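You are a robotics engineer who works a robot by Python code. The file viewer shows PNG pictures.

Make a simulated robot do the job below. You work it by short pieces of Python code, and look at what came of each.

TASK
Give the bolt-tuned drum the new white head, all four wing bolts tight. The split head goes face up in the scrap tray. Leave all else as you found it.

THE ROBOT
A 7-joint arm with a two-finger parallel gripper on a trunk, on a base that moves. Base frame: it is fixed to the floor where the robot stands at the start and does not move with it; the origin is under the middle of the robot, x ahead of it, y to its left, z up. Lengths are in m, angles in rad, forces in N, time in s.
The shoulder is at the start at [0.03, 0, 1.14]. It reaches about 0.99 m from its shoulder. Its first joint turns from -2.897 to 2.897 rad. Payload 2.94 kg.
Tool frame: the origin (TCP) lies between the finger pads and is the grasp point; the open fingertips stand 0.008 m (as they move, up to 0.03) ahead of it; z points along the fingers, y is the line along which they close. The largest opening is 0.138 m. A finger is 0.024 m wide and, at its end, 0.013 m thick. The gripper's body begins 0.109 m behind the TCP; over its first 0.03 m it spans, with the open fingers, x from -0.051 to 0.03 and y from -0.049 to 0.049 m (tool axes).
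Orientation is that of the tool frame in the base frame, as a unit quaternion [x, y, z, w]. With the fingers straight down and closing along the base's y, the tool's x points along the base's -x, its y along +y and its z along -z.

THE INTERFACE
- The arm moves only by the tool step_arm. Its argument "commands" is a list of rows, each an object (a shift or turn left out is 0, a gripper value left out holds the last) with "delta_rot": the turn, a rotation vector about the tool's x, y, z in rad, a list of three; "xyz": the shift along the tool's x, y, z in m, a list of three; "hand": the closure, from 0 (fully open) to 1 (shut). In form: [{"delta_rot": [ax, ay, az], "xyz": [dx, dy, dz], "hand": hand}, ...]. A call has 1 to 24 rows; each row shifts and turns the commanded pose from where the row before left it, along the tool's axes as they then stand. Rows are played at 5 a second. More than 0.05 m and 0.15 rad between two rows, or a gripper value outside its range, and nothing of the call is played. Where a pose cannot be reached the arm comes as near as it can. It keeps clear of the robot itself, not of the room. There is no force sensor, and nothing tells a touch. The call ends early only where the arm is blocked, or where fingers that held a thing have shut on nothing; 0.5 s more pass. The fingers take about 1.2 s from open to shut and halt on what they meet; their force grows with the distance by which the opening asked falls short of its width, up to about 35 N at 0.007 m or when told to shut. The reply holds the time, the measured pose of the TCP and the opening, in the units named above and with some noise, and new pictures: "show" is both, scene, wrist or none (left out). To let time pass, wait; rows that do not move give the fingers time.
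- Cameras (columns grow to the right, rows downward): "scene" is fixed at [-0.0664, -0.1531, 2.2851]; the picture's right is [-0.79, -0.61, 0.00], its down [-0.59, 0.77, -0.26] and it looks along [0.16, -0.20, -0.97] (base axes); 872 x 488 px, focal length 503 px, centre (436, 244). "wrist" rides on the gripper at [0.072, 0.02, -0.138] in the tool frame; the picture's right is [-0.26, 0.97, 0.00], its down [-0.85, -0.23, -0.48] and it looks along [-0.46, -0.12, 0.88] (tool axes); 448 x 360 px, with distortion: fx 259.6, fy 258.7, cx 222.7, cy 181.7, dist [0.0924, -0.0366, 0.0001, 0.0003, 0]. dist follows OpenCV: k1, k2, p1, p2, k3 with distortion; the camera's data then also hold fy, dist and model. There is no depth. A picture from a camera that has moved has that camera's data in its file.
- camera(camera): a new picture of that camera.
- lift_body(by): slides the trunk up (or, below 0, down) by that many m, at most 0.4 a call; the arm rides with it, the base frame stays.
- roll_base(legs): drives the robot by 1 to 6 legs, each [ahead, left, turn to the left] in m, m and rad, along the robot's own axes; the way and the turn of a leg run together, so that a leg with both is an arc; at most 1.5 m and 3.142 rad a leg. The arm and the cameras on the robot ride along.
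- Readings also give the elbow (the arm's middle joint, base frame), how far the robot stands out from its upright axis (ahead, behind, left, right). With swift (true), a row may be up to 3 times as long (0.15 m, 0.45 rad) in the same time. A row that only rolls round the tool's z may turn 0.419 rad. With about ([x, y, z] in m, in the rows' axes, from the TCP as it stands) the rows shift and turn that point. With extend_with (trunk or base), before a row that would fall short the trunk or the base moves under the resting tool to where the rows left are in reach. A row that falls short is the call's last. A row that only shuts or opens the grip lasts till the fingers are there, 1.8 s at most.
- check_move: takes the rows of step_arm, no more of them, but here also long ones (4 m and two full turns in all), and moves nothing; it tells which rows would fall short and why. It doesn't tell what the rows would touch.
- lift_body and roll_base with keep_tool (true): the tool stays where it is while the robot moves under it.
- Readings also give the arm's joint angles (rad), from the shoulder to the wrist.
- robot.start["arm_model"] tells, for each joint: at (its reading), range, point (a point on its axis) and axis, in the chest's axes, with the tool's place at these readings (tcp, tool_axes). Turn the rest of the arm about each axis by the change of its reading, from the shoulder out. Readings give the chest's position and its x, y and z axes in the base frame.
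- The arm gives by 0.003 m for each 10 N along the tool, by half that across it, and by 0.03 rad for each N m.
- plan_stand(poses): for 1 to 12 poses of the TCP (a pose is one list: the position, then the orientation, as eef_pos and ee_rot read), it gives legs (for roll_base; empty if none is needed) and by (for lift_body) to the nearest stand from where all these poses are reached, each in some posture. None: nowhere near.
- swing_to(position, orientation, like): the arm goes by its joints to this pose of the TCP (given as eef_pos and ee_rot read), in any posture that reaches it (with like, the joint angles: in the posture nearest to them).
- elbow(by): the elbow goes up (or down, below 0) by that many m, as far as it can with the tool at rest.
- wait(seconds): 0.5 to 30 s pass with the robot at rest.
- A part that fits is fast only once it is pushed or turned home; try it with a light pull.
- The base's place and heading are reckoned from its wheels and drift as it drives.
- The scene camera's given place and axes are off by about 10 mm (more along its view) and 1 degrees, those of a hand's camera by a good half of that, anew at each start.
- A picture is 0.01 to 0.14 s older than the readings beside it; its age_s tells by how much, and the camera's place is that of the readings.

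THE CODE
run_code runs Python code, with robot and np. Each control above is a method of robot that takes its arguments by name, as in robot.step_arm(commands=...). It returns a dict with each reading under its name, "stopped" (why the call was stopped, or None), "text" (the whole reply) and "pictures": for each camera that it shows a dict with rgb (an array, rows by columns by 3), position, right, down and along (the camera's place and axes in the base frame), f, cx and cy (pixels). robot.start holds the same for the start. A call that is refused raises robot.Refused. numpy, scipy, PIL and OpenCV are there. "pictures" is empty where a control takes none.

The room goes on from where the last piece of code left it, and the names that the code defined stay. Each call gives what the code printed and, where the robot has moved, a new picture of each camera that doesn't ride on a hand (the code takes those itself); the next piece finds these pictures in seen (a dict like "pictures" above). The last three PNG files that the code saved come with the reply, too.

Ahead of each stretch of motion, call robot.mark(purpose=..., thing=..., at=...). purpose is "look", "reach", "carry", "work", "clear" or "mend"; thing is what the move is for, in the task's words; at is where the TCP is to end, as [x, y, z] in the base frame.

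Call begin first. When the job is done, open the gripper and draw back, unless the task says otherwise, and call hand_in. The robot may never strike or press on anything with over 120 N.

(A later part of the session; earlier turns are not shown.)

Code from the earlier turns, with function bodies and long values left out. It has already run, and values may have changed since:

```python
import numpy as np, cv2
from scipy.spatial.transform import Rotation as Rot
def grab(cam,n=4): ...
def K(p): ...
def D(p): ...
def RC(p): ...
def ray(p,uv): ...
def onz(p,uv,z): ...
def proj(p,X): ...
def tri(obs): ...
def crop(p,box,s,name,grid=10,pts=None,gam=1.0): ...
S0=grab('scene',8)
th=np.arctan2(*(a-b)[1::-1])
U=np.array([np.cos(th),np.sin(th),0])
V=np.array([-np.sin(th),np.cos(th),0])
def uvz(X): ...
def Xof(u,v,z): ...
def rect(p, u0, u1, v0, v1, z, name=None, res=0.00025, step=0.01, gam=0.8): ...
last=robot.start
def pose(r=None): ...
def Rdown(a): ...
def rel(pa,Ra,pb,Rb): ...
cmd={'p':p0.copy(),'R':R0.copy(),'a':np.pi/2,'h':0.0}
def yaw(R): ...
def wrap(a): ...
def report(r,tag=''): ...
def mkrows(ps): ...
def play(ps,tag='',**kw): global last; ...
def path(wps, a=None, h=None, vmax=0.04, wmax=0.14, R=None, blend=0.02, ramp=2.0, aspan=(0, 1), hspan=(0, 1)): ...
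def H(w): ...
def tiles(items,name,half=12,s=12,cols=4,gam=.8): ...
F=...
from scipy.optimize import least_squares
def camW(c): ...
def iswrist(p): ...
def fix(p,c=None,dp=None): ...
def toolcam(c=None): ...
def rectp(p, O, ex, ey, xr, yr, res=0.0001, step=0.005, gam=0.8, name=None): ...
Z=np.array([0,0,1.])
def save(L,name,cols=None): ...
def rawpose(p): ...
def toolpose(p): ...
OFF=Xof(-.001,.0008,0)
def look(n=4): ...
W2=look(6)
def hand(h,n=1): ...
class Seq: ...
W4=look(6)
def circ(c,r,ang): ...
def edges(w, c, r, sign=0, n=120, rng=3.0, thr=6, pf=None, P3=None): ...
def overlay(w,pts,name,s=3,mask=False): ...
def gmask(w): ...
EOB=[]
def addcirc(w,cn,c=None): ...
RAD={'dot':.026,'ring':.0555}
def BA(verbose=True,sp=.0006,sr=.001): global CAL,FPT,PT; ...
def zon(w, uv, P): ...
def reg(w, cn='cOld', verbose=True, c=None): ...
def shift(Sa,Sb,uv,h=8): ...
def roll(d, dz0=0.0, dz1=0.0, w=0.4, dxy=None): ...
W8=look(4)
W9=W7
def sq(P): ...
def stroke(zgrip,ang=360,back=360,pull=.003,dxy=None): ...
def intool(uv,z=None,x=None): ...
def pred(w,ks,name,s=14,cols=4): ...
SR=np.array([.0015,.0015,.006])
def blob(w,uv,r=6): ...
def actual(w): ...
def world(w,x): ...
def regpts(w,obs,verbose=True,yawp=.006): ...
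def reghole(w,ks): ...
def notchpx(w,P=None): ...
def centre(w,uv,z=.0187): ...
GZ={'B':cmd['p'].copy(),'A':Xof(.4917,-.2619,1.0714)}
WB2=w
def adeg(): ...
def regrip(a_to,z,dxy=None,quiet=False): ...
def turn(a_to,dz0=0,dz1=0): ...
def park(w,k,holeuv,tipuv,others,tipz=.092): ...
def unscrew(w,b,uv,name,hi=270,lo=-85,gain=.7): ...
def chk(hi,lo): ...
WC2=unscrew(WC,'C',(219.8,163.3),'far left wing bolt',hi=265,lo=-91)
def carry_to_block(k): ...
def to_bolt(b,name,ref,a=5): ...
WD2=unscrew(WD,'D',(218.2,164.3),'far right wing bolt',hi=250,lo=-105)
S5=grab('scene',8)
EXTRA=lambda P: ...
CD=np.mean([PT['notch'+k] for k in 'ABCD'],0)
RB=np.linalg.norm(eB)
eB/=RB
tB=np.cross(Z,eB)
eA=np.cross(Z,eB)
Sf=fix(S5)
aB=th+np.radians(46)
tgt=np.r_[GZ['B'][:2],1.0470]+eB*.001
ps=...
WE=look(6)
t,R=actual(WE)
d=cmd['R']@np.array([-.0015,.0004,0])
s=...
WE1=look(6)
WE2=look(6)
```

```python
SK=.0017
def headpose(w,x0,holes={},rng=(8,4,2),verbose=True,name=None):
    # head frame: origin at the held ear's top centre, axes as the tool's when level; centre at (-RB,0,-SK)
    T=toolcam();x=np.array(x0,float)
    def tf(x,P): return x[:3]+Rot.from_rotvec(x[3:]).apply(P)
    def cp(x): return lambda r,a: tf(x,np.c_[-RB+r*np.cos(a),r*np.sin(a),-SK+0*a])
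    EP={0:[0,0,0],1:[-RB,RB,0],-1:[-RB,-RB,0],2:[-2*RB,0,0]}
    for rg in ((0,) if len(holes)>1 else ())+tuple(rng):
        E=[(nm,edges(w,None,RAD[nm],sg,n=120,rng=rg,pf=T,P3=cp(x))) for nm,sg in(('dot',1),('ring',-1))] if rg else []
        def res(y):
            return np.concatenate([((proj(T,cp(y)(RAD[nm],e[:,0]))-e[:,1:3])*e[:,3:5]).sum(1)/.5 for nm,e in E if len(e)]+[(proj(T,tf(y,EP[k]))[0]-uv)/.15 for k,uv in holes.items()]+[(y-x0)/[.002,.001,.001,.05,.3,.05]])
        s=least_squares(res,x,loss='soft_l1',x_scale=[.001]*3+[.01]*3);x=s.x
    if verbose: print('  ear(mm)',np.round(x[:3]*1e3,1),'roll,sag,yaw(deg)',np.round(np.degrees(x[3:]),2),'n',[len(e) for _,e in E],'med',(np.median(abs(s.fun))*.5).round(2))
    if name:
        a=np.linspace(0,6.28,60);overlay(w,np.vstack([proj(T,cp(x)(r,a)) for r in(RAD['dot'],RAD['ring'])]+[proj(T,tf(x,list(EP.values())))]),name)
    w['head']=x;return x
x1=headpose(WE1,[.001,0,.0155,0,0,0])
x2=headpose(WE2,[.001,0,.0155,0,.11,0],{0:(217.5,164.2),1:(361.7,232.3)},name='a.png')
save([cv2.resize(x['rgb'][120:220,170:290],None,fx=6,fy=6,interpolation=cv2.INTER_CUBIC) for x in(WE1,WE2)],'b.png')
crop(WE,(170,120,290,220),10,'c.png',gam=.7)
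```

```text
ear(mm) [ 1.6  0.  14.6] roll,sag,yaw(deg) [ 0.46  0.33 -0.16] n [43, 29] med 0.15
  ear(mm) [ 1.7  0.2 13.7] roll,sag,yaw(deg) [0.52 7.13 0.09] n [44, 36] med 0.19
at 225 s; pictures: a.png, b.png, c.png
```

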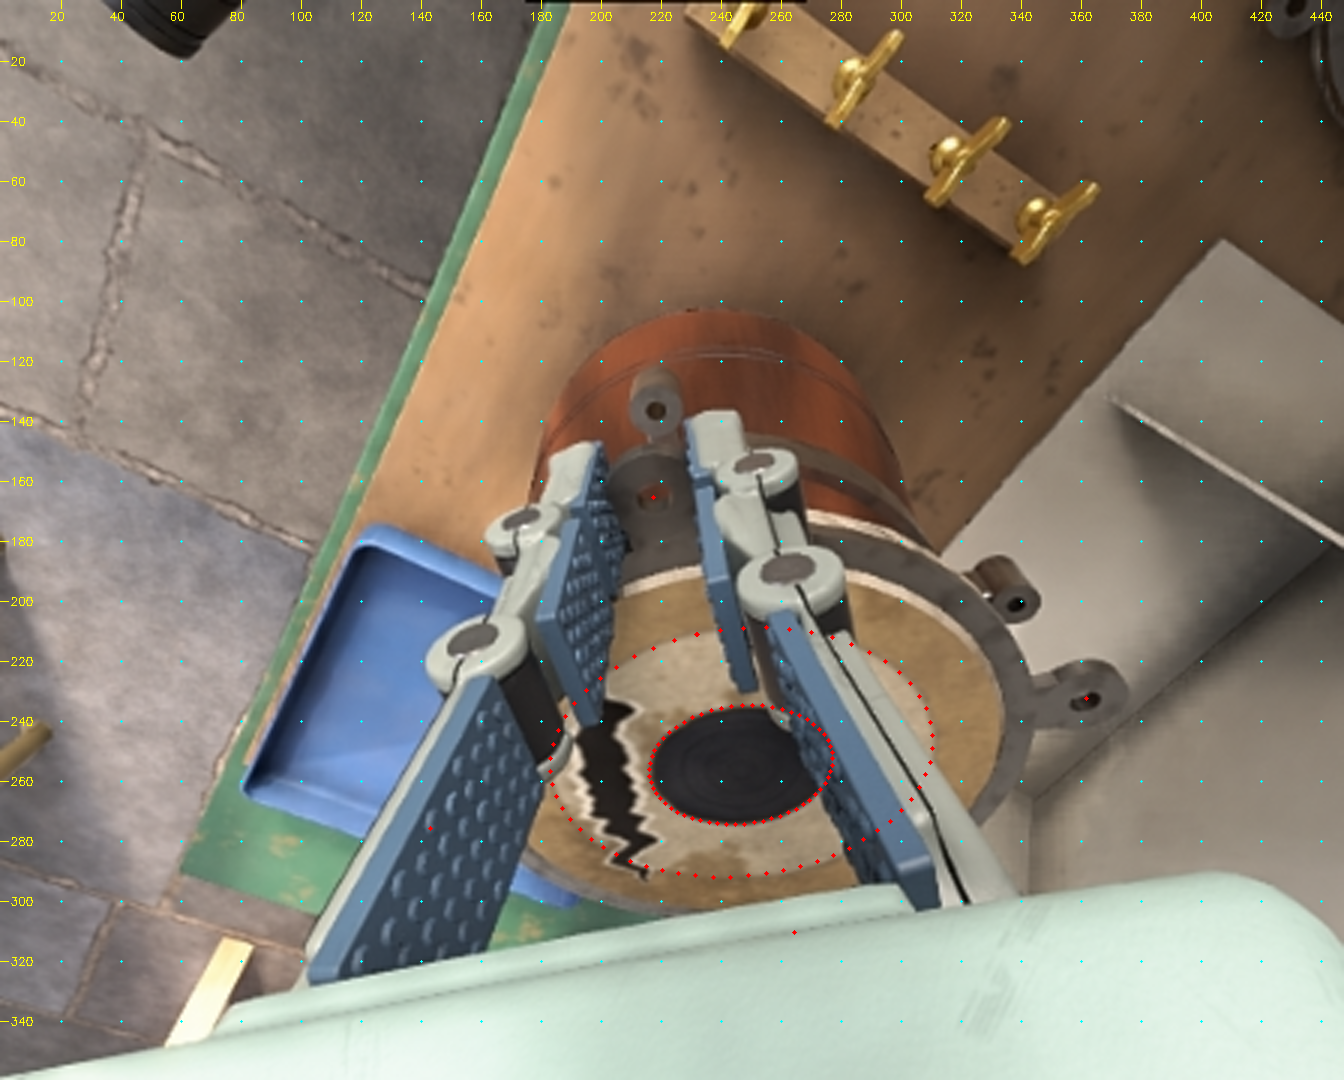

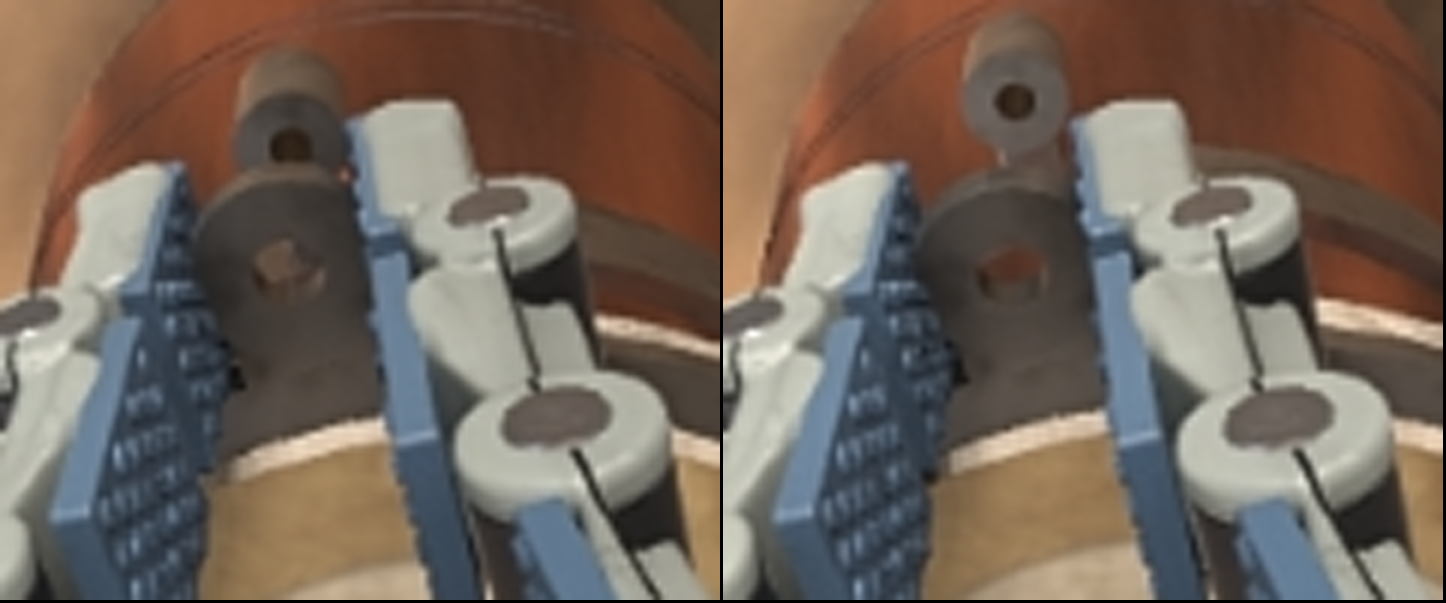

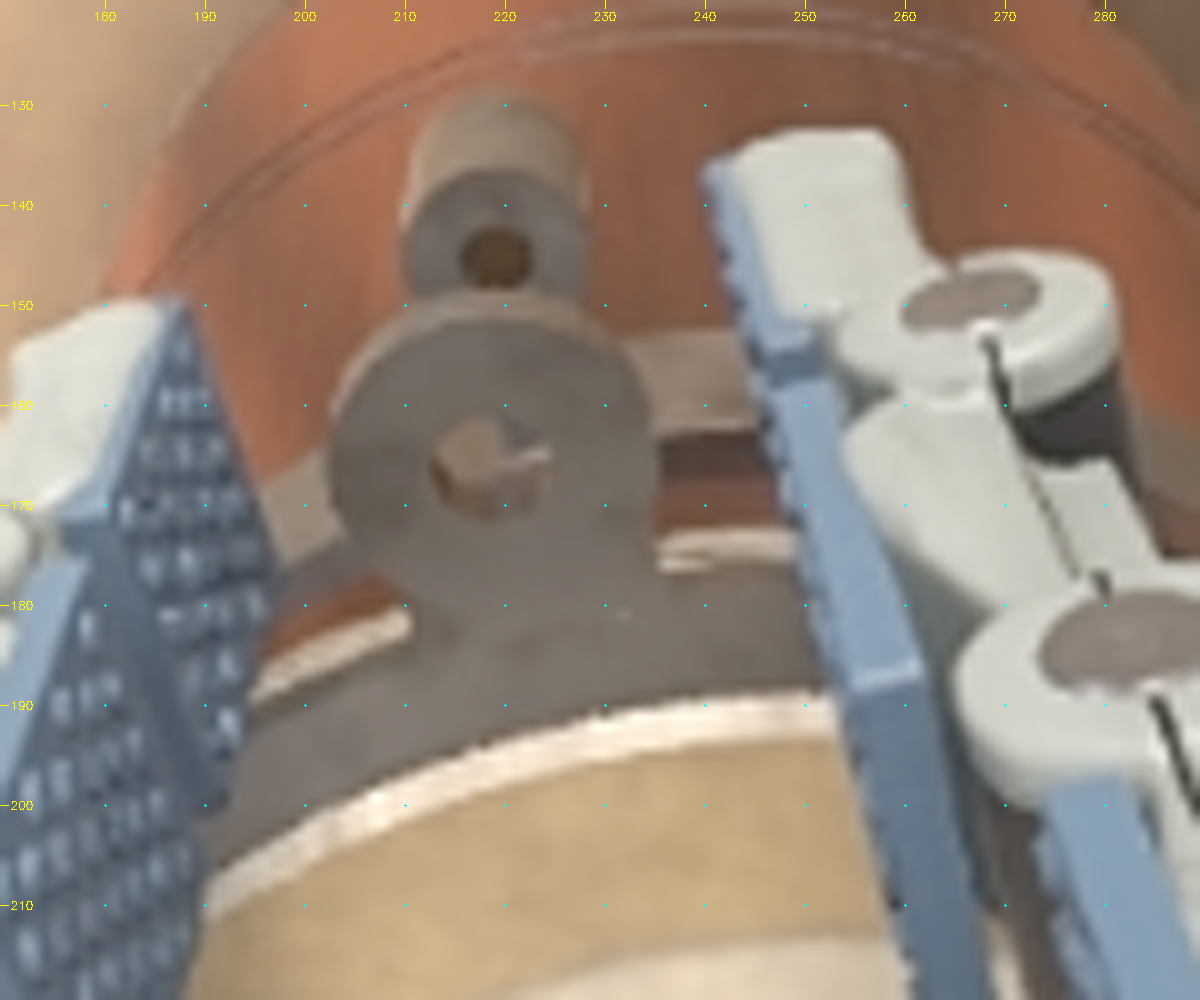

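```python
play(path([cmd['p']+Z*.012-eB*.0028,cmd['p']+Z*.025-eB*.006],vmax=.007),'lift');WE3=look(6)
crop(WE3,(0,0,448,360),3,'b.png',grid=20)
def headsearch(w,x0,rng_=np.arange(0,40,1.)):
    T=toolcam();g=w['rgb'].mean(2);m=gmask(w['grip']);best=[]
    a=np.linspace(0,6.28,80)
    for sg in rng_:
        R=Rot.from_rotvec([x0[3],np.radians(sg),x0[5]]);v=[]
        for r in(RAD['dot']-.002,RAD['dot']+.002):
            q=proj(T,x0[:3]+R.apply(np.c_[-RB+r*np.cos(a),r*np.sin(a),-SK+0*a])).round().astype(int);v.append((g[q[:,1],q[:,0]],m[q[:,1],q[:,0]]))
        ok=(v[0][1]+v[1][1])==0;best.append((v[1][0]-v[0][0])[ok].mean() if ok.any() else -1)
    x=np.array(x0);x[4]=np.radians(rng_[int(np.argmax(best))]);return x
x3=headpose(WE3,headsearch(WE3,x2),name='a.png')
```

```text
lift t=226.6 uvz [ 0.4942 -0.1259  1.0918] err(mm) [-0.5  2.6 -0.2] a=46.0 roterr [-0.0039  0.0008  0.0064] grip 0.0201 q [0.232, 0.344, 0.443, 1.662, -0.155, 1.171, 0.658] 
  tool [ 0.4938 -0.1269  1.0922] err [-0.8  2.3  0.5] rot [-0.0029  0.0019  0.0074]
  ear(mm) [ 1.1  0.2 13.6] roll,sag,yaw(deg) [ 0.17 12.05  0.21] n [44, 37] med 0.18
at 227 s; pictures: scene, b.png, a.png
```

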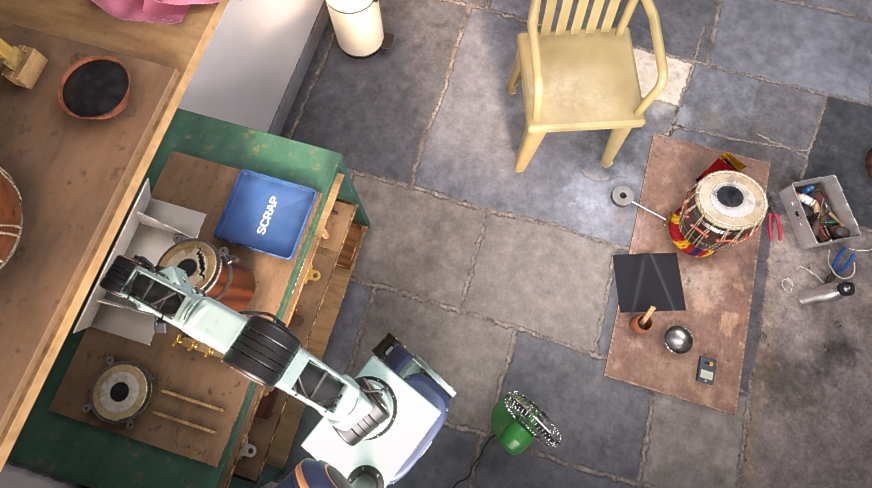

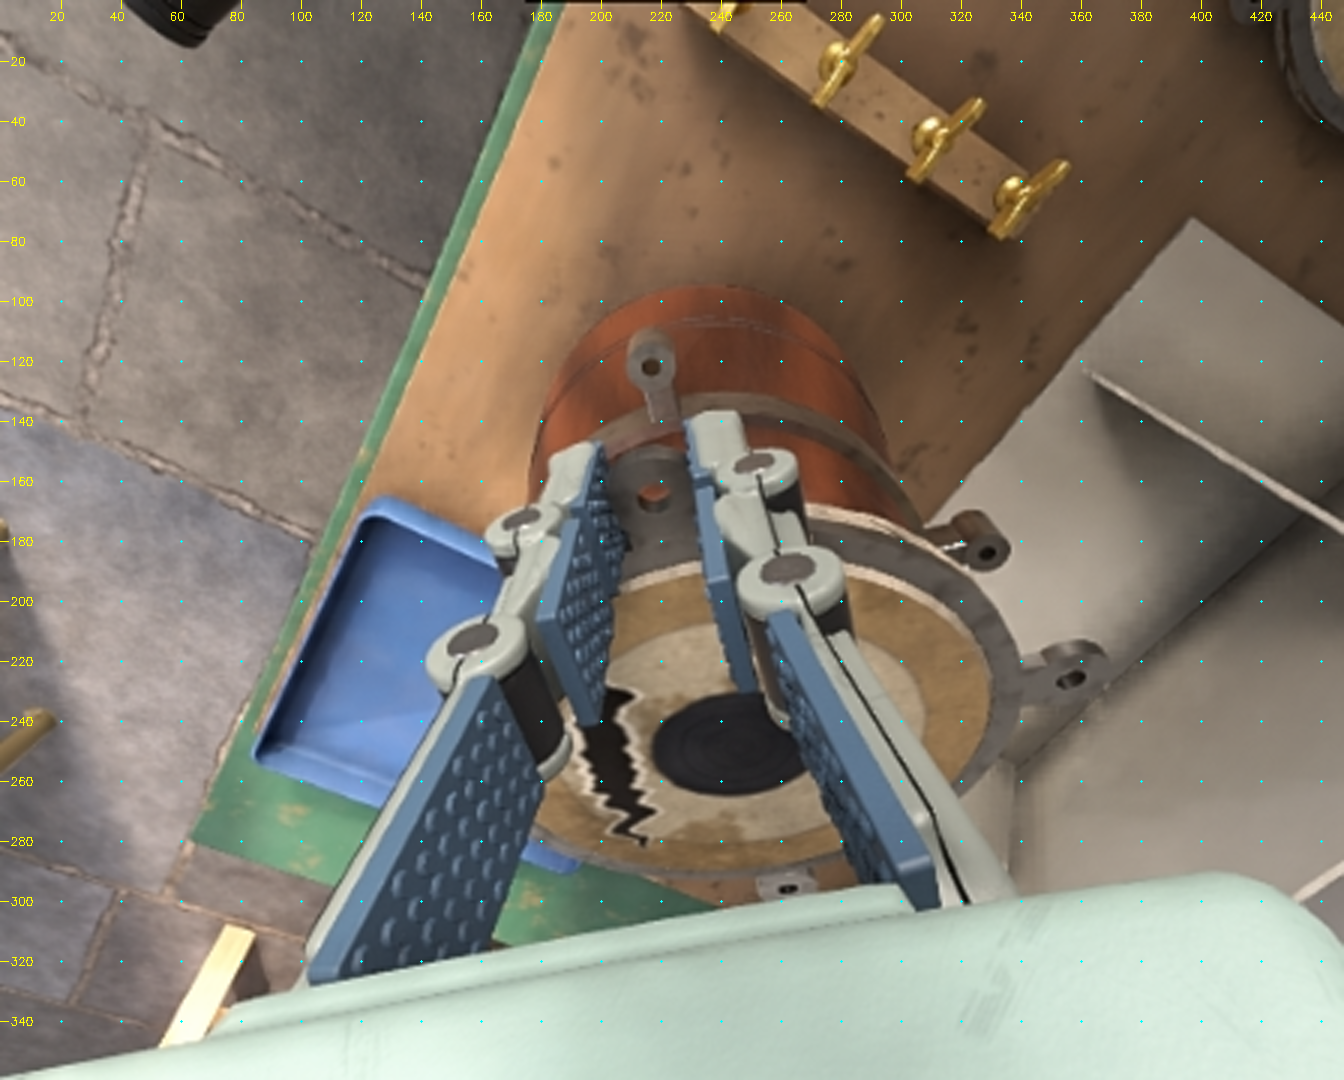

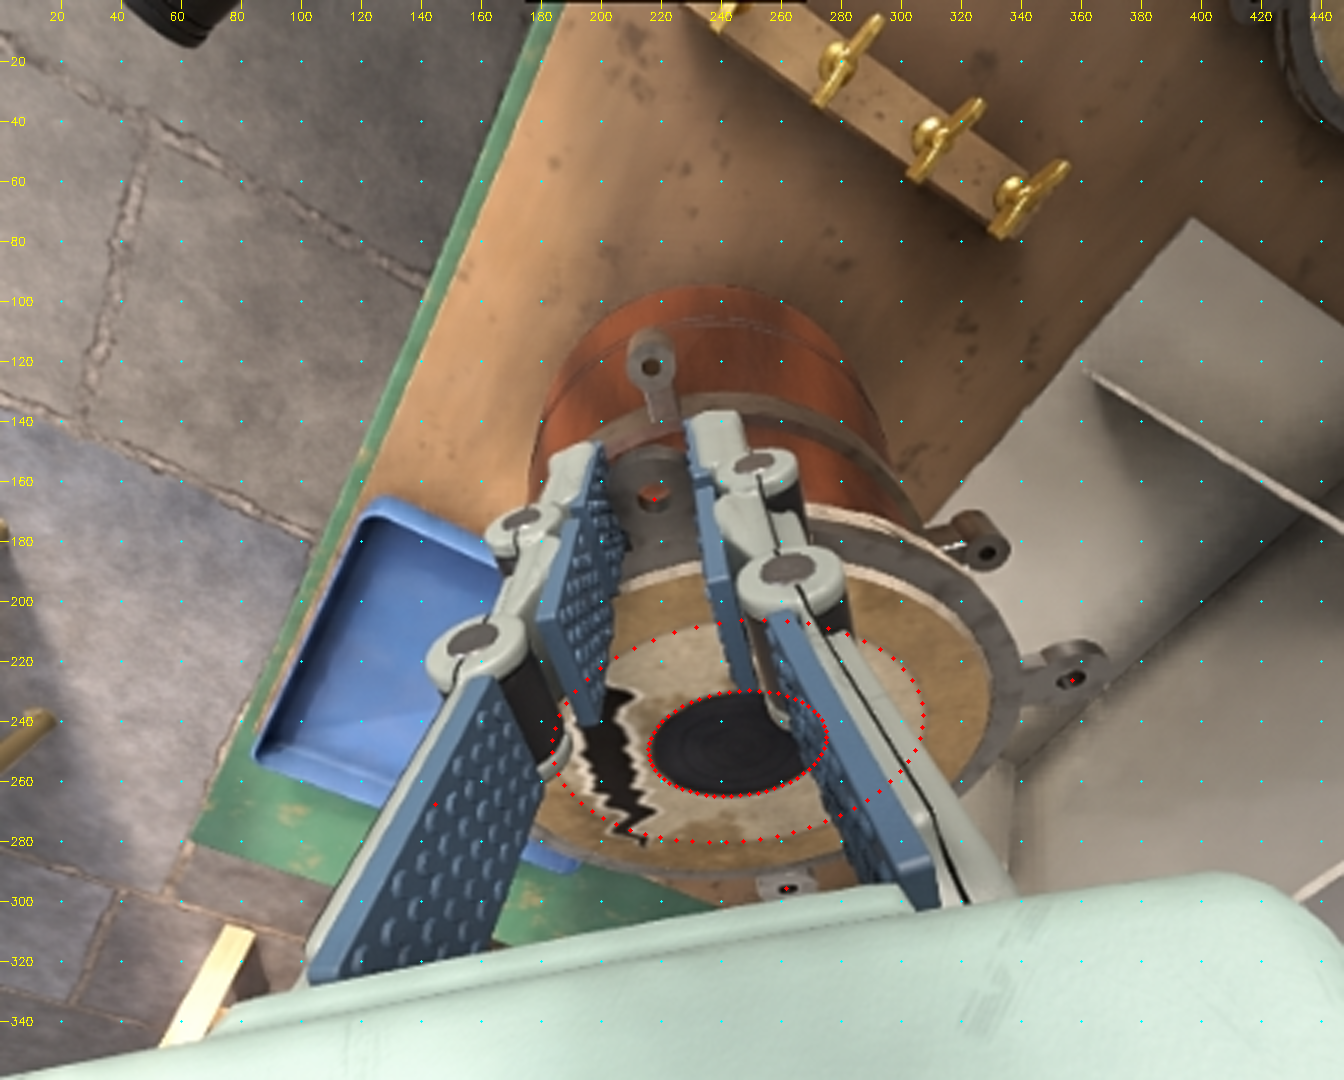

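```python
play(path([cmd['p']+Z*.028],vmax=.01),'lift');WE4=look(6)
x4=headpose(WE4,headsearch(WE4,x3),name='a.png')
```

```text
lift t=227.9 uvz [ 0.494  -0.1274  1.1208] err(mm) [-0.8  1.1  0.8] a=46.0 roterr [-0.0039  0.0008  0.0064] grip 0.0201 q [0.232, 0.321, 0.445, 1.609, -0.14, 1.243, 0.646] 
  tool [ 0.494  -0.1275  1.1203] err [-0.4  1.2  0.6] rot [-0.0041 -0.002   0.0087]
  ear(mm) [ 1.1  0.2 13.4] roll,sag,yaw(deg) [ 0.1  12.38  0.22] n [45, 37] med 0.16
at 228 s; pictures: scene, a.png
```

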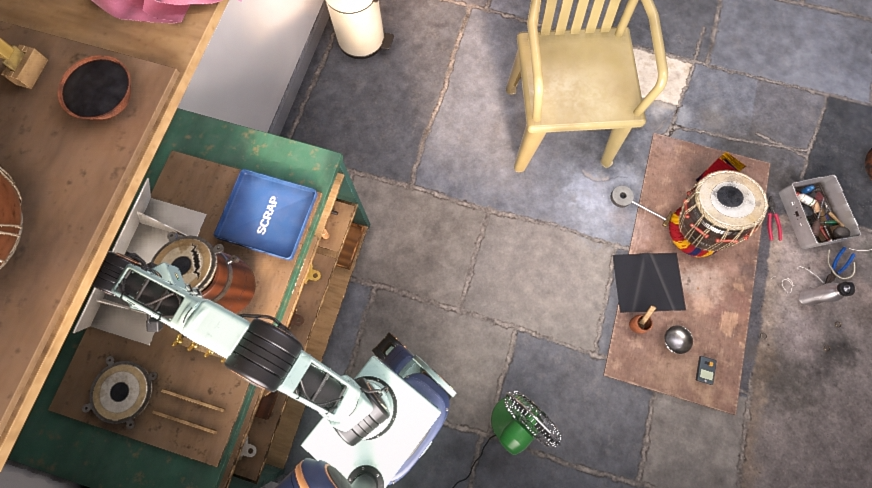

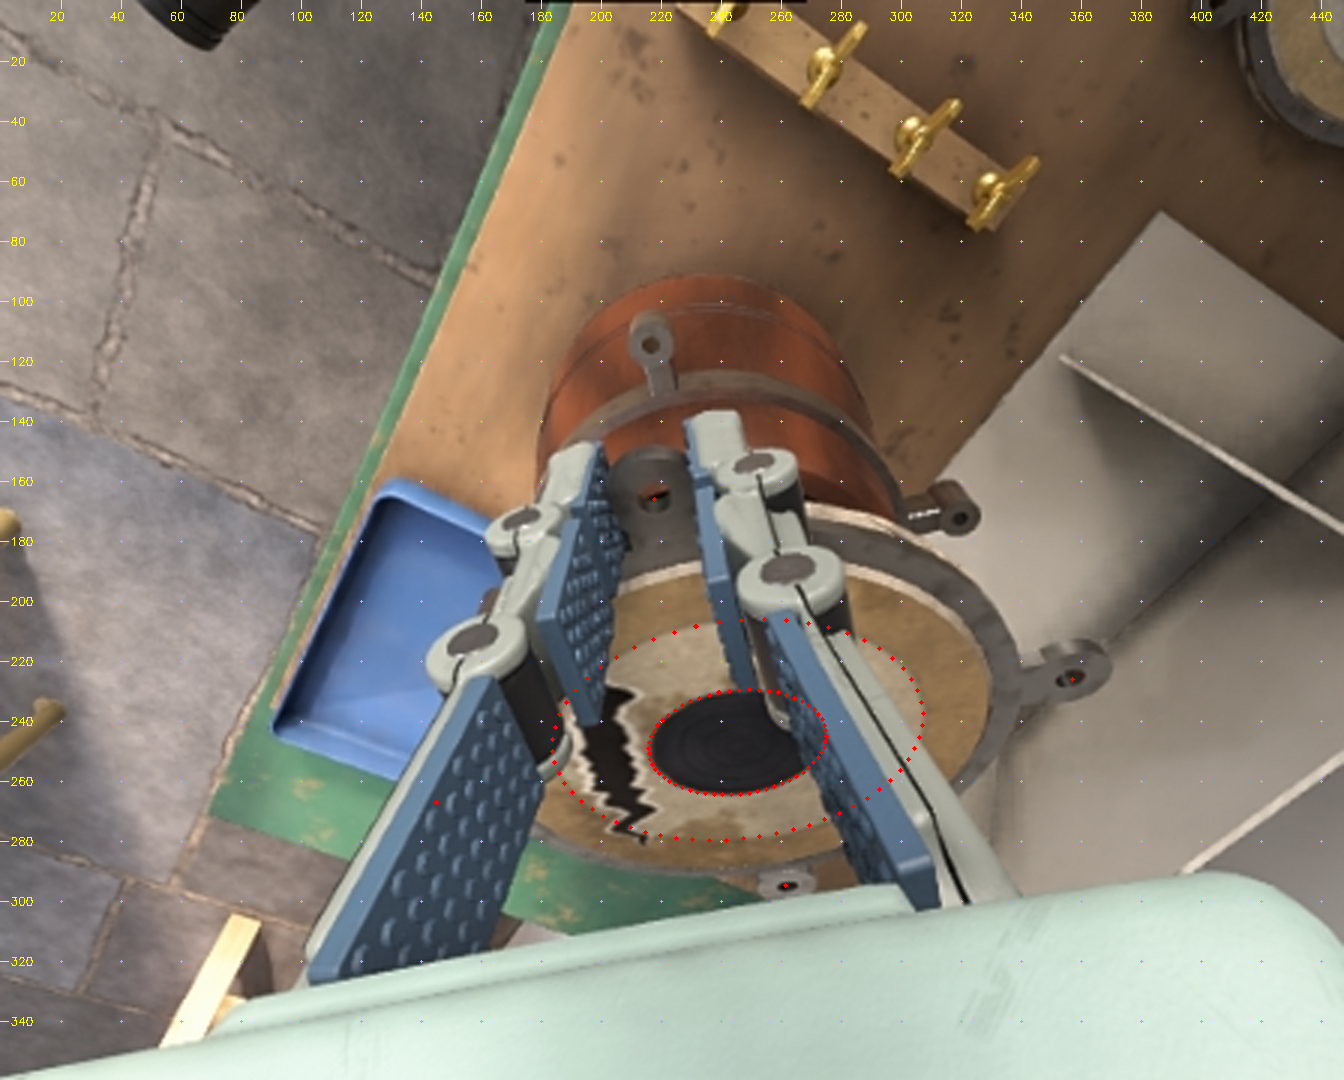

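```python
tgt=Xof(.469,-.375,.843)
ps=path([Xof(.49,-.17,1.135),np.r_[tgt[:2],1.125],tgt],blend=.04,vmax=.03,ramp=5);print(len(ps))
print(robot.check_move(commands=mkrows(ps))['text'])
play(ps,'tray');WT=look(6)
x5=headpose(WT,headsearch(WT,x4),name='a.png')
S6=grab('scene',8);crop(S6,(135,215,265,330),8,'c.png',gam=.7)
```

```text
23
every row is in reach
tray t=233.0 uvz [ 0.4677 -0.3732  0.8414] err(mm) [-1.3  1.8 -1.6] a=46.0 roterr [ 0.0031 -0.0047  0.0044] grip 0.0201 q [0.489, 0.901, 0.25, 1.487, -0.283, 0.787, 0.279] 
  tool [ 0.4679 -0.3742  0.8424] err [-1.2  0.8 -1.2] rot [ 0.0033 -0.0039  0.0083]
  ear(mm) [ 1.5  0.2 13.5] roll,sag,yaw(deg) [0.14 6.19 0.29] n [47, 35] med 0.18
at 233 s; pictures: scene, a.png, c.png
```

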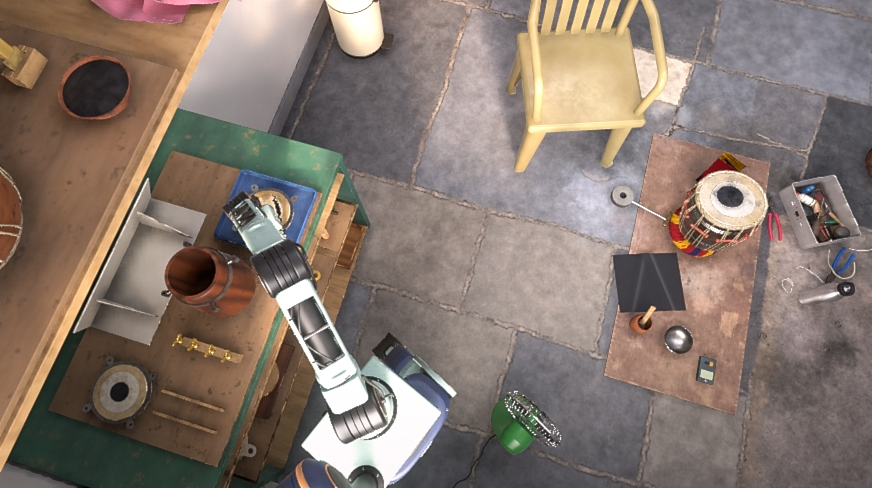

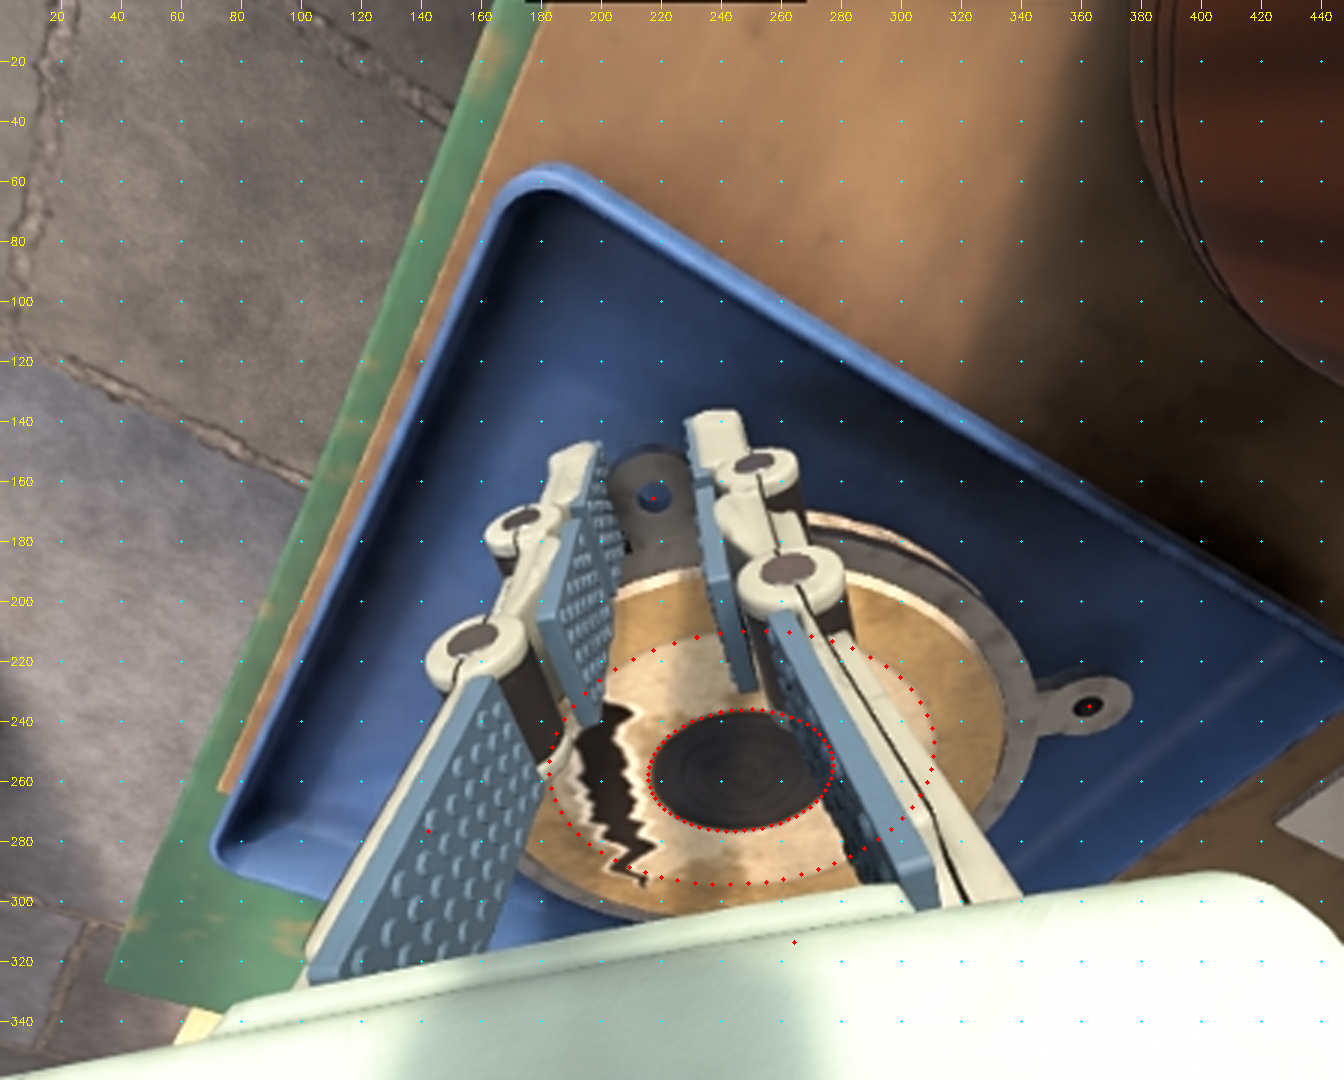

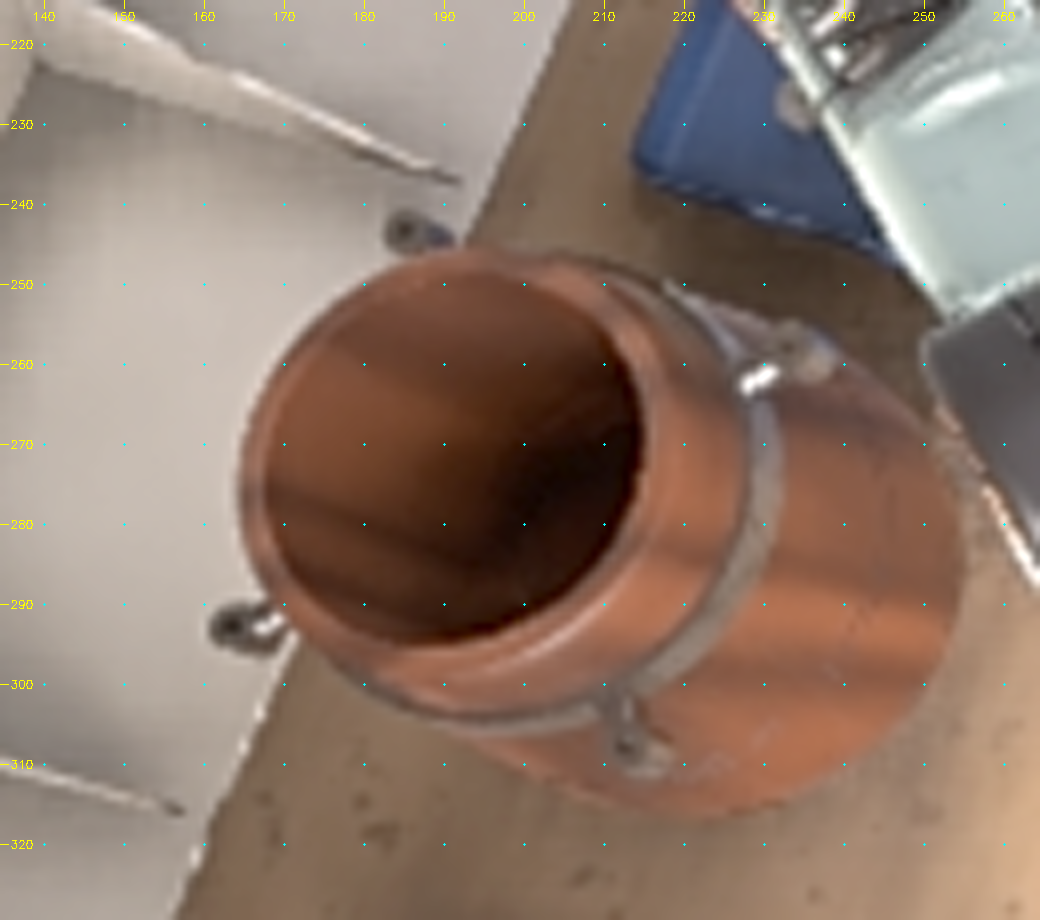

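```python
with Seq() as s:
    s.add(path([cmd['p']-Z*.017],vmax=.006))
play(s.ps,'lay');w=look(4);x=headpose(w,headsearch(w,x5,np.arange(-2,8,1.)))
robot.mark(purpose='clear',thing='split head in the scrap tray',at=(cmd['p']+Z*.06).tolist())
play(hand(H(.036)),'open');w=look(4);x=headpose(w,x,name='a.png');print('ear top',world(w,x[:3])[2])
F['newEarB']=[(S0,(130,424.3)),(W4,(93.0,294.2))];F['newEarD']=[(S0,(109.3,359.5)),(W4,(22.0,237.2))];F['newEarC']=[(S0,(86,407.7))];PT['newEarC']=onz(fix(S0),(86,407.7),.807)
PT['cNew']=onz(fix(S0),(119,391.5),.809);addcirc(S0,'cNew');EOB.append((W4,'cNew','dot',edges(W4,PT['cNew'],RAD['dot'],1,n=40)))
EX2=EXTRA
def sqn(P):
    A,B,C,Dd=[P['newEar'+k] for k in 'ABCD'];c=(A+B+C+Dd)/4;r90=lambda v:np.array([v[1],-v[0]])
    return list(np.r_[(A+C-B-Dd)[:2],r90(A-C)-(B-Dd)[:2],np.linalg.norm(A-C)-np.linalg.norm(P['notchA']-P['notchC']),B[2]-A[2],C[2]-A[2],Dd[2]-A[2],P['cNew']-c-Z*SK]/.0003)
EXTRA=lambda P:EX2(P)+sqn(P)+list((P['lugC']-P['notchC'])[:2]/.0002)+[(P['lugC'][2]-P['lugB'][2])/.0002]
BA(sp=.0008,sr=SR,verbose=False)
for k in PT: print(k,uvz(PT[k]))
eN=PT['newEarB']-PT['cNew'];eN[2]=0;eN/=np.linalg.norm(eN);aN=np.arctan2(eN[1],eN[0])-np.pi/2;print(np.degrees(aN-th))
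tgt=PT['newEarB']+Z*.05-OFF
ps=path([np.r_[cmd['p'][:2],1.10],Xof(.52,-.08,1.11),np.r_[tgt[:2],1.0],tgt],a=aN,blend=.06,vmax=.048,ramp=2.5);print(len(ps))
print(robot.check_move(commands=mkrows(ps[:24]))['text'])
print(robot.check_move(commands=mkrows(ps[::2]+[(tgt-Z*.04,ps[-1][1],0,None)]))['text'])
```

```text
lay t=234.2 uvz [ 0.466  -0.3739  0.8282] err(mm) [-3.   1.1  2.2] a=46.0 roterr [0.0043 0.0012 0.0044] grip 0.0201 q [0.485, 0.93, 0.243, 1.478, -0.284, 0.768, 0.278] 
  tool [ 0.4671 -0.374   0.827 ] err [-2.7  1.2  1.9] rot [ 0.0029 -0.0006  0.0067]
  ear(mm) [ 1.7  0.2 14.1] roll,sag,yaw(deg) [0.34 0.58 0.16] n [45, 31] med 0.15
open t=235.0 uvz [ 0.466  -0.3735  0.8264] err(mm) [-3.   1.5  0.4] a=46.0 roterr [0.0043 0.0012 0.0044] grip 0.0352 q [0.485, 0.932, 0.243, 1.478, -0.286, 0.766, 0.278] 
  tool [ 0.4673 -0.374   0.8264] err [-2.5  1.2  0.7] rot [ 0.0041 -0.0003  0.0044]
  ear(mm) [ 0.8  0.2 14.5] roll,sag,yaw(deg) [-0.38  0.22 -0.05] n [65, 22] med 0.12
ear top 0.8118868374167194
cal [ 0.0022  0.0031 -0.0073 -0.015   0.005  -0.0037  0.0026 -0.0108  0.0035
  0.0037 -0.007  -0.0166] 
sd [0.0004 0.0002 0.0017 0.0009 0.001  0.0009 0.0036 0.0036 0.004  0.0023
 0.0022 0.0022] {'dot': np.float64(0.02697933737683877), 'ring': np.float64(0.0556016961838505)}
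dp [[-1.   0.6  1.   0.3  1.9  1.4]
 [ 0.7 -0.5  0.2  1.3 -0.6 -8.6]
 [ 0.4  0.4 -0.3  1.  -0.1 -5.2]
 [ 0.3  0.1 -0.9 -1.2  0.9 11.3]
 [ 1.1 -0.4 -2.1  0.7 -0.9  7.7]
 [ 1.1 -0.  -1.2 -1.7  0.4  6.4]
 [-0.4  0.1 -0.3  0.1  0.2 -3.7]
 [-0.3 -0.   0.3 -0.3  0.3 -3.4]
 [ 0.2 -0.5 -0.1 -0.2 -0.6 -4.5]
 [-0.7  0.5  0.7 -0.4  0.5  0.3]
 [ 0.1 -0.6  0.5 -0.  -0.2 -2.3]
 [-0.3 -0.  -0.3  1.1 -0.9  9.3]
 [-0.7  0.5  0.6 -0.4 -0.7 13.1]
 [-0.5 -0.1  0.6  0.3 -0.4 -6.2]
 [-0.1  0.1  0.  -0.8  0.3  7.4]
 [ 0.2 -0.1  0.2  0.  -0.  -2.4]]
sd {'notchA': [0.3, 0.3, 1.7], 'notchD': [0.4, 0.4, 1.7], 'h1': [0.5, 0.5, 1.9], 'h2': [0.4, 0.5, 1.9], 'notchC': [0.4, 0.4, 1.7], 'notchB': [0.3, 0.3, 1.7], 'nA4': [0.4, 0.4, 1.7], 'nA5': [0.4, 0.4, 1.7], 'nA9': [0.4, 0.4, 1.8], 'h3': [0.4, 0.5, 1.9], 'h4': [0.5, 0.6, 1.9], 'newEarA': [0.8, 1.2, 2.2], 'newEarB': [1.0, 1.5, 2.2], 'newEarD': [0.9, 1.4, 2.2], 'newEarC': [1.2, 1.5, 2.2], 'cNew': [0.9, 1.3, 2.2], 'cOld': [0.3, 0.3, 1.7]}
notchA [ 0.4914 -0.2612  1.0525]
sp1 [ 0.5637 -0.2541  1.0326]
sp2 [ 0.5489 -0.2497  1.0326]
sp3 [ 0.4983 -0.1715  1.0327]
stand [ 0.7221 -0.3868  0.7935]
bench [ 0.3978 -0.7112  0.7808]
disc [-0.7042 -1.2047  0.0294]
notchD [ 0.6297 -0.2589  1.0526]
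h1 [ 0.4618 -0.0121  0.8269]
h2 [ 0.5116 -0.0114  0.8269]
cOld [ 0.5595 -0.191   1.0327]
notchC [ 0.6272 -0.1205  1.0525]
notchB [ 0.4891 -0.1229  1.0526]
nA4 [ 0.4915 -0.2612  1.0531]
nA5 [ 0.4915 -0.2612  1.0531]
nA9 [ 0.4918 -0.2611  1.0558]
earA [ 0.492  -0.2613  1.031 ]
h3 [ 0.5615 -0.0107  0.8269]
h4 [ 0.6114 -0.01    0.8269]
earB [ 0.489 -0.123  1.031]
lugB [ 0.4891 -0.1229  0.9912]
newEarA [0.6586 0.1067 0.8072]
lugC [ 0.6272 -0.1205  0.9912]
newEarC [0.7988 0.2432 0.8072]
cNew [0.7288 0.1751 0.809 ]
newEarB [0.6605 0.245  0.8073]
newEarD [0.7969 0.1048 0.8072]
44.316900984599755
25
every row is in reach
every row is in reach
at 235 s; pictures: scene, a.png
```

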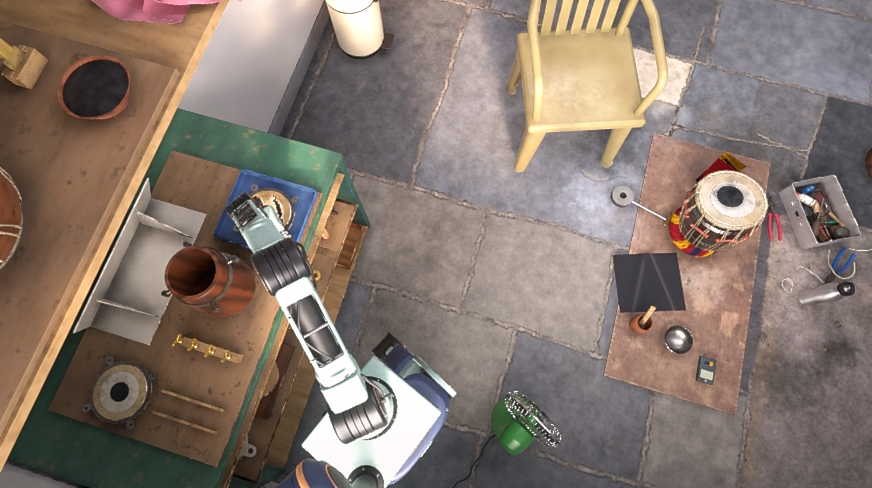

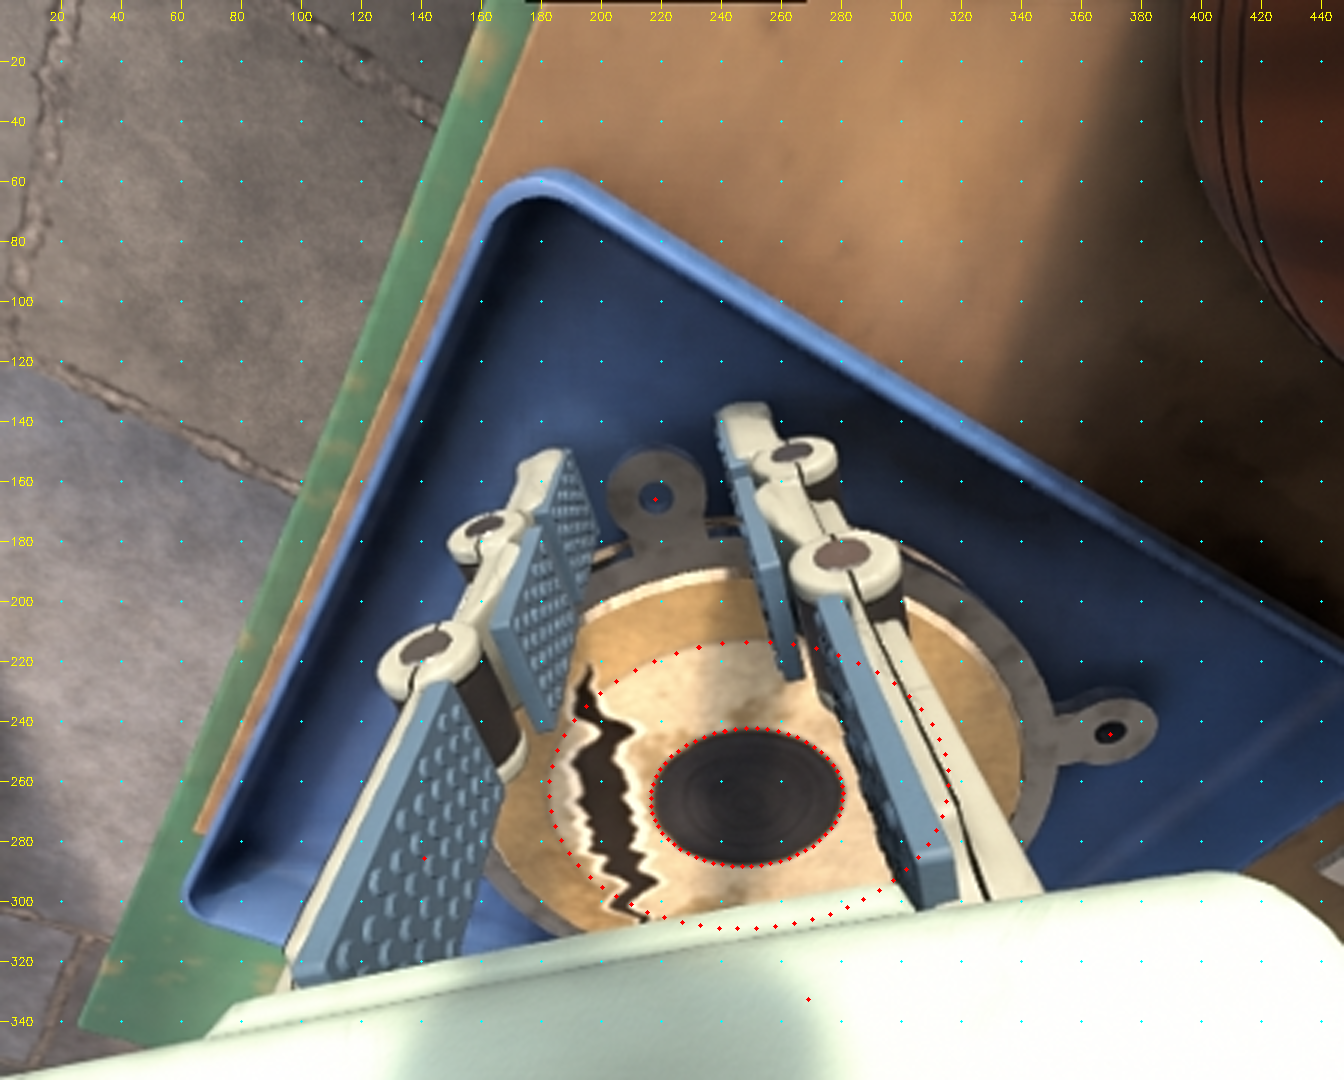

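```python
tgt=PT['newEarB']+Z*.045-OFF
robot.mark(purpose='reach',thing='new white head, by its near left ear',at=(PT['newEarB']+Z*.0165).tolist())
ps=path([np.r_[cmd['p'][:2],1.10],Xof(.47,-.08,1.10),np.r_[tgt[:2],.93],tgt],a=aN,h=H(.038),blend=.06,vmax=.0495,ramp=2.5);print(len(ps))
assert len(ps)<=24
play(ps,'toNew');WN=look(8);print(last['elbow'],last['chest position'])
t,R=actual(WN);xn=headpose(WN,np.r_[R.T@(PT['newEarB']-t),0,0,0],name='a.png');print(R.T@(PT['newEarB']-t),uvz(world(WN,xn[:3])))
rectp(WN,t+R@[0,0,xn[2]],R[:,1],R[:,0],(-.04,.04),(-.04,.03),name='c.png');
S7=grab('scene',8);crop(S7,(140,150,330,330),6,'b.png',gam=.8)
```

```text
24
toNew t=240.2 uvz [0.6633 0.2446 0.8517] err(mm) [ 1.8  0.4 -0.6] a=44.3 roterr [0.0004 0.002  0.0037] grip 0.0352 q [-0.609, 1.251, 0.393, 0.75, -0.4, 1.196, 1.33] 
  tool [0.662 0.245 0.852] err [ 2.   0.8 -0.4] rot [0.0015 0.0026 0.0054]
[0.311, 0.2103, 1.2202] [0.0007, 0.0, 1.1401]
  ear(mm) [-0.6 -1.  45. ] roll,sag,yaw(deg) [-0.54 -0.22 -0.2 ] n [68, 40] med 0.11
[ 0.001  -0.001   0.0448] [0.6616 0.2439 0.807 ]
at 240 s; pictures: scene, a.png, c.png, b.png
```

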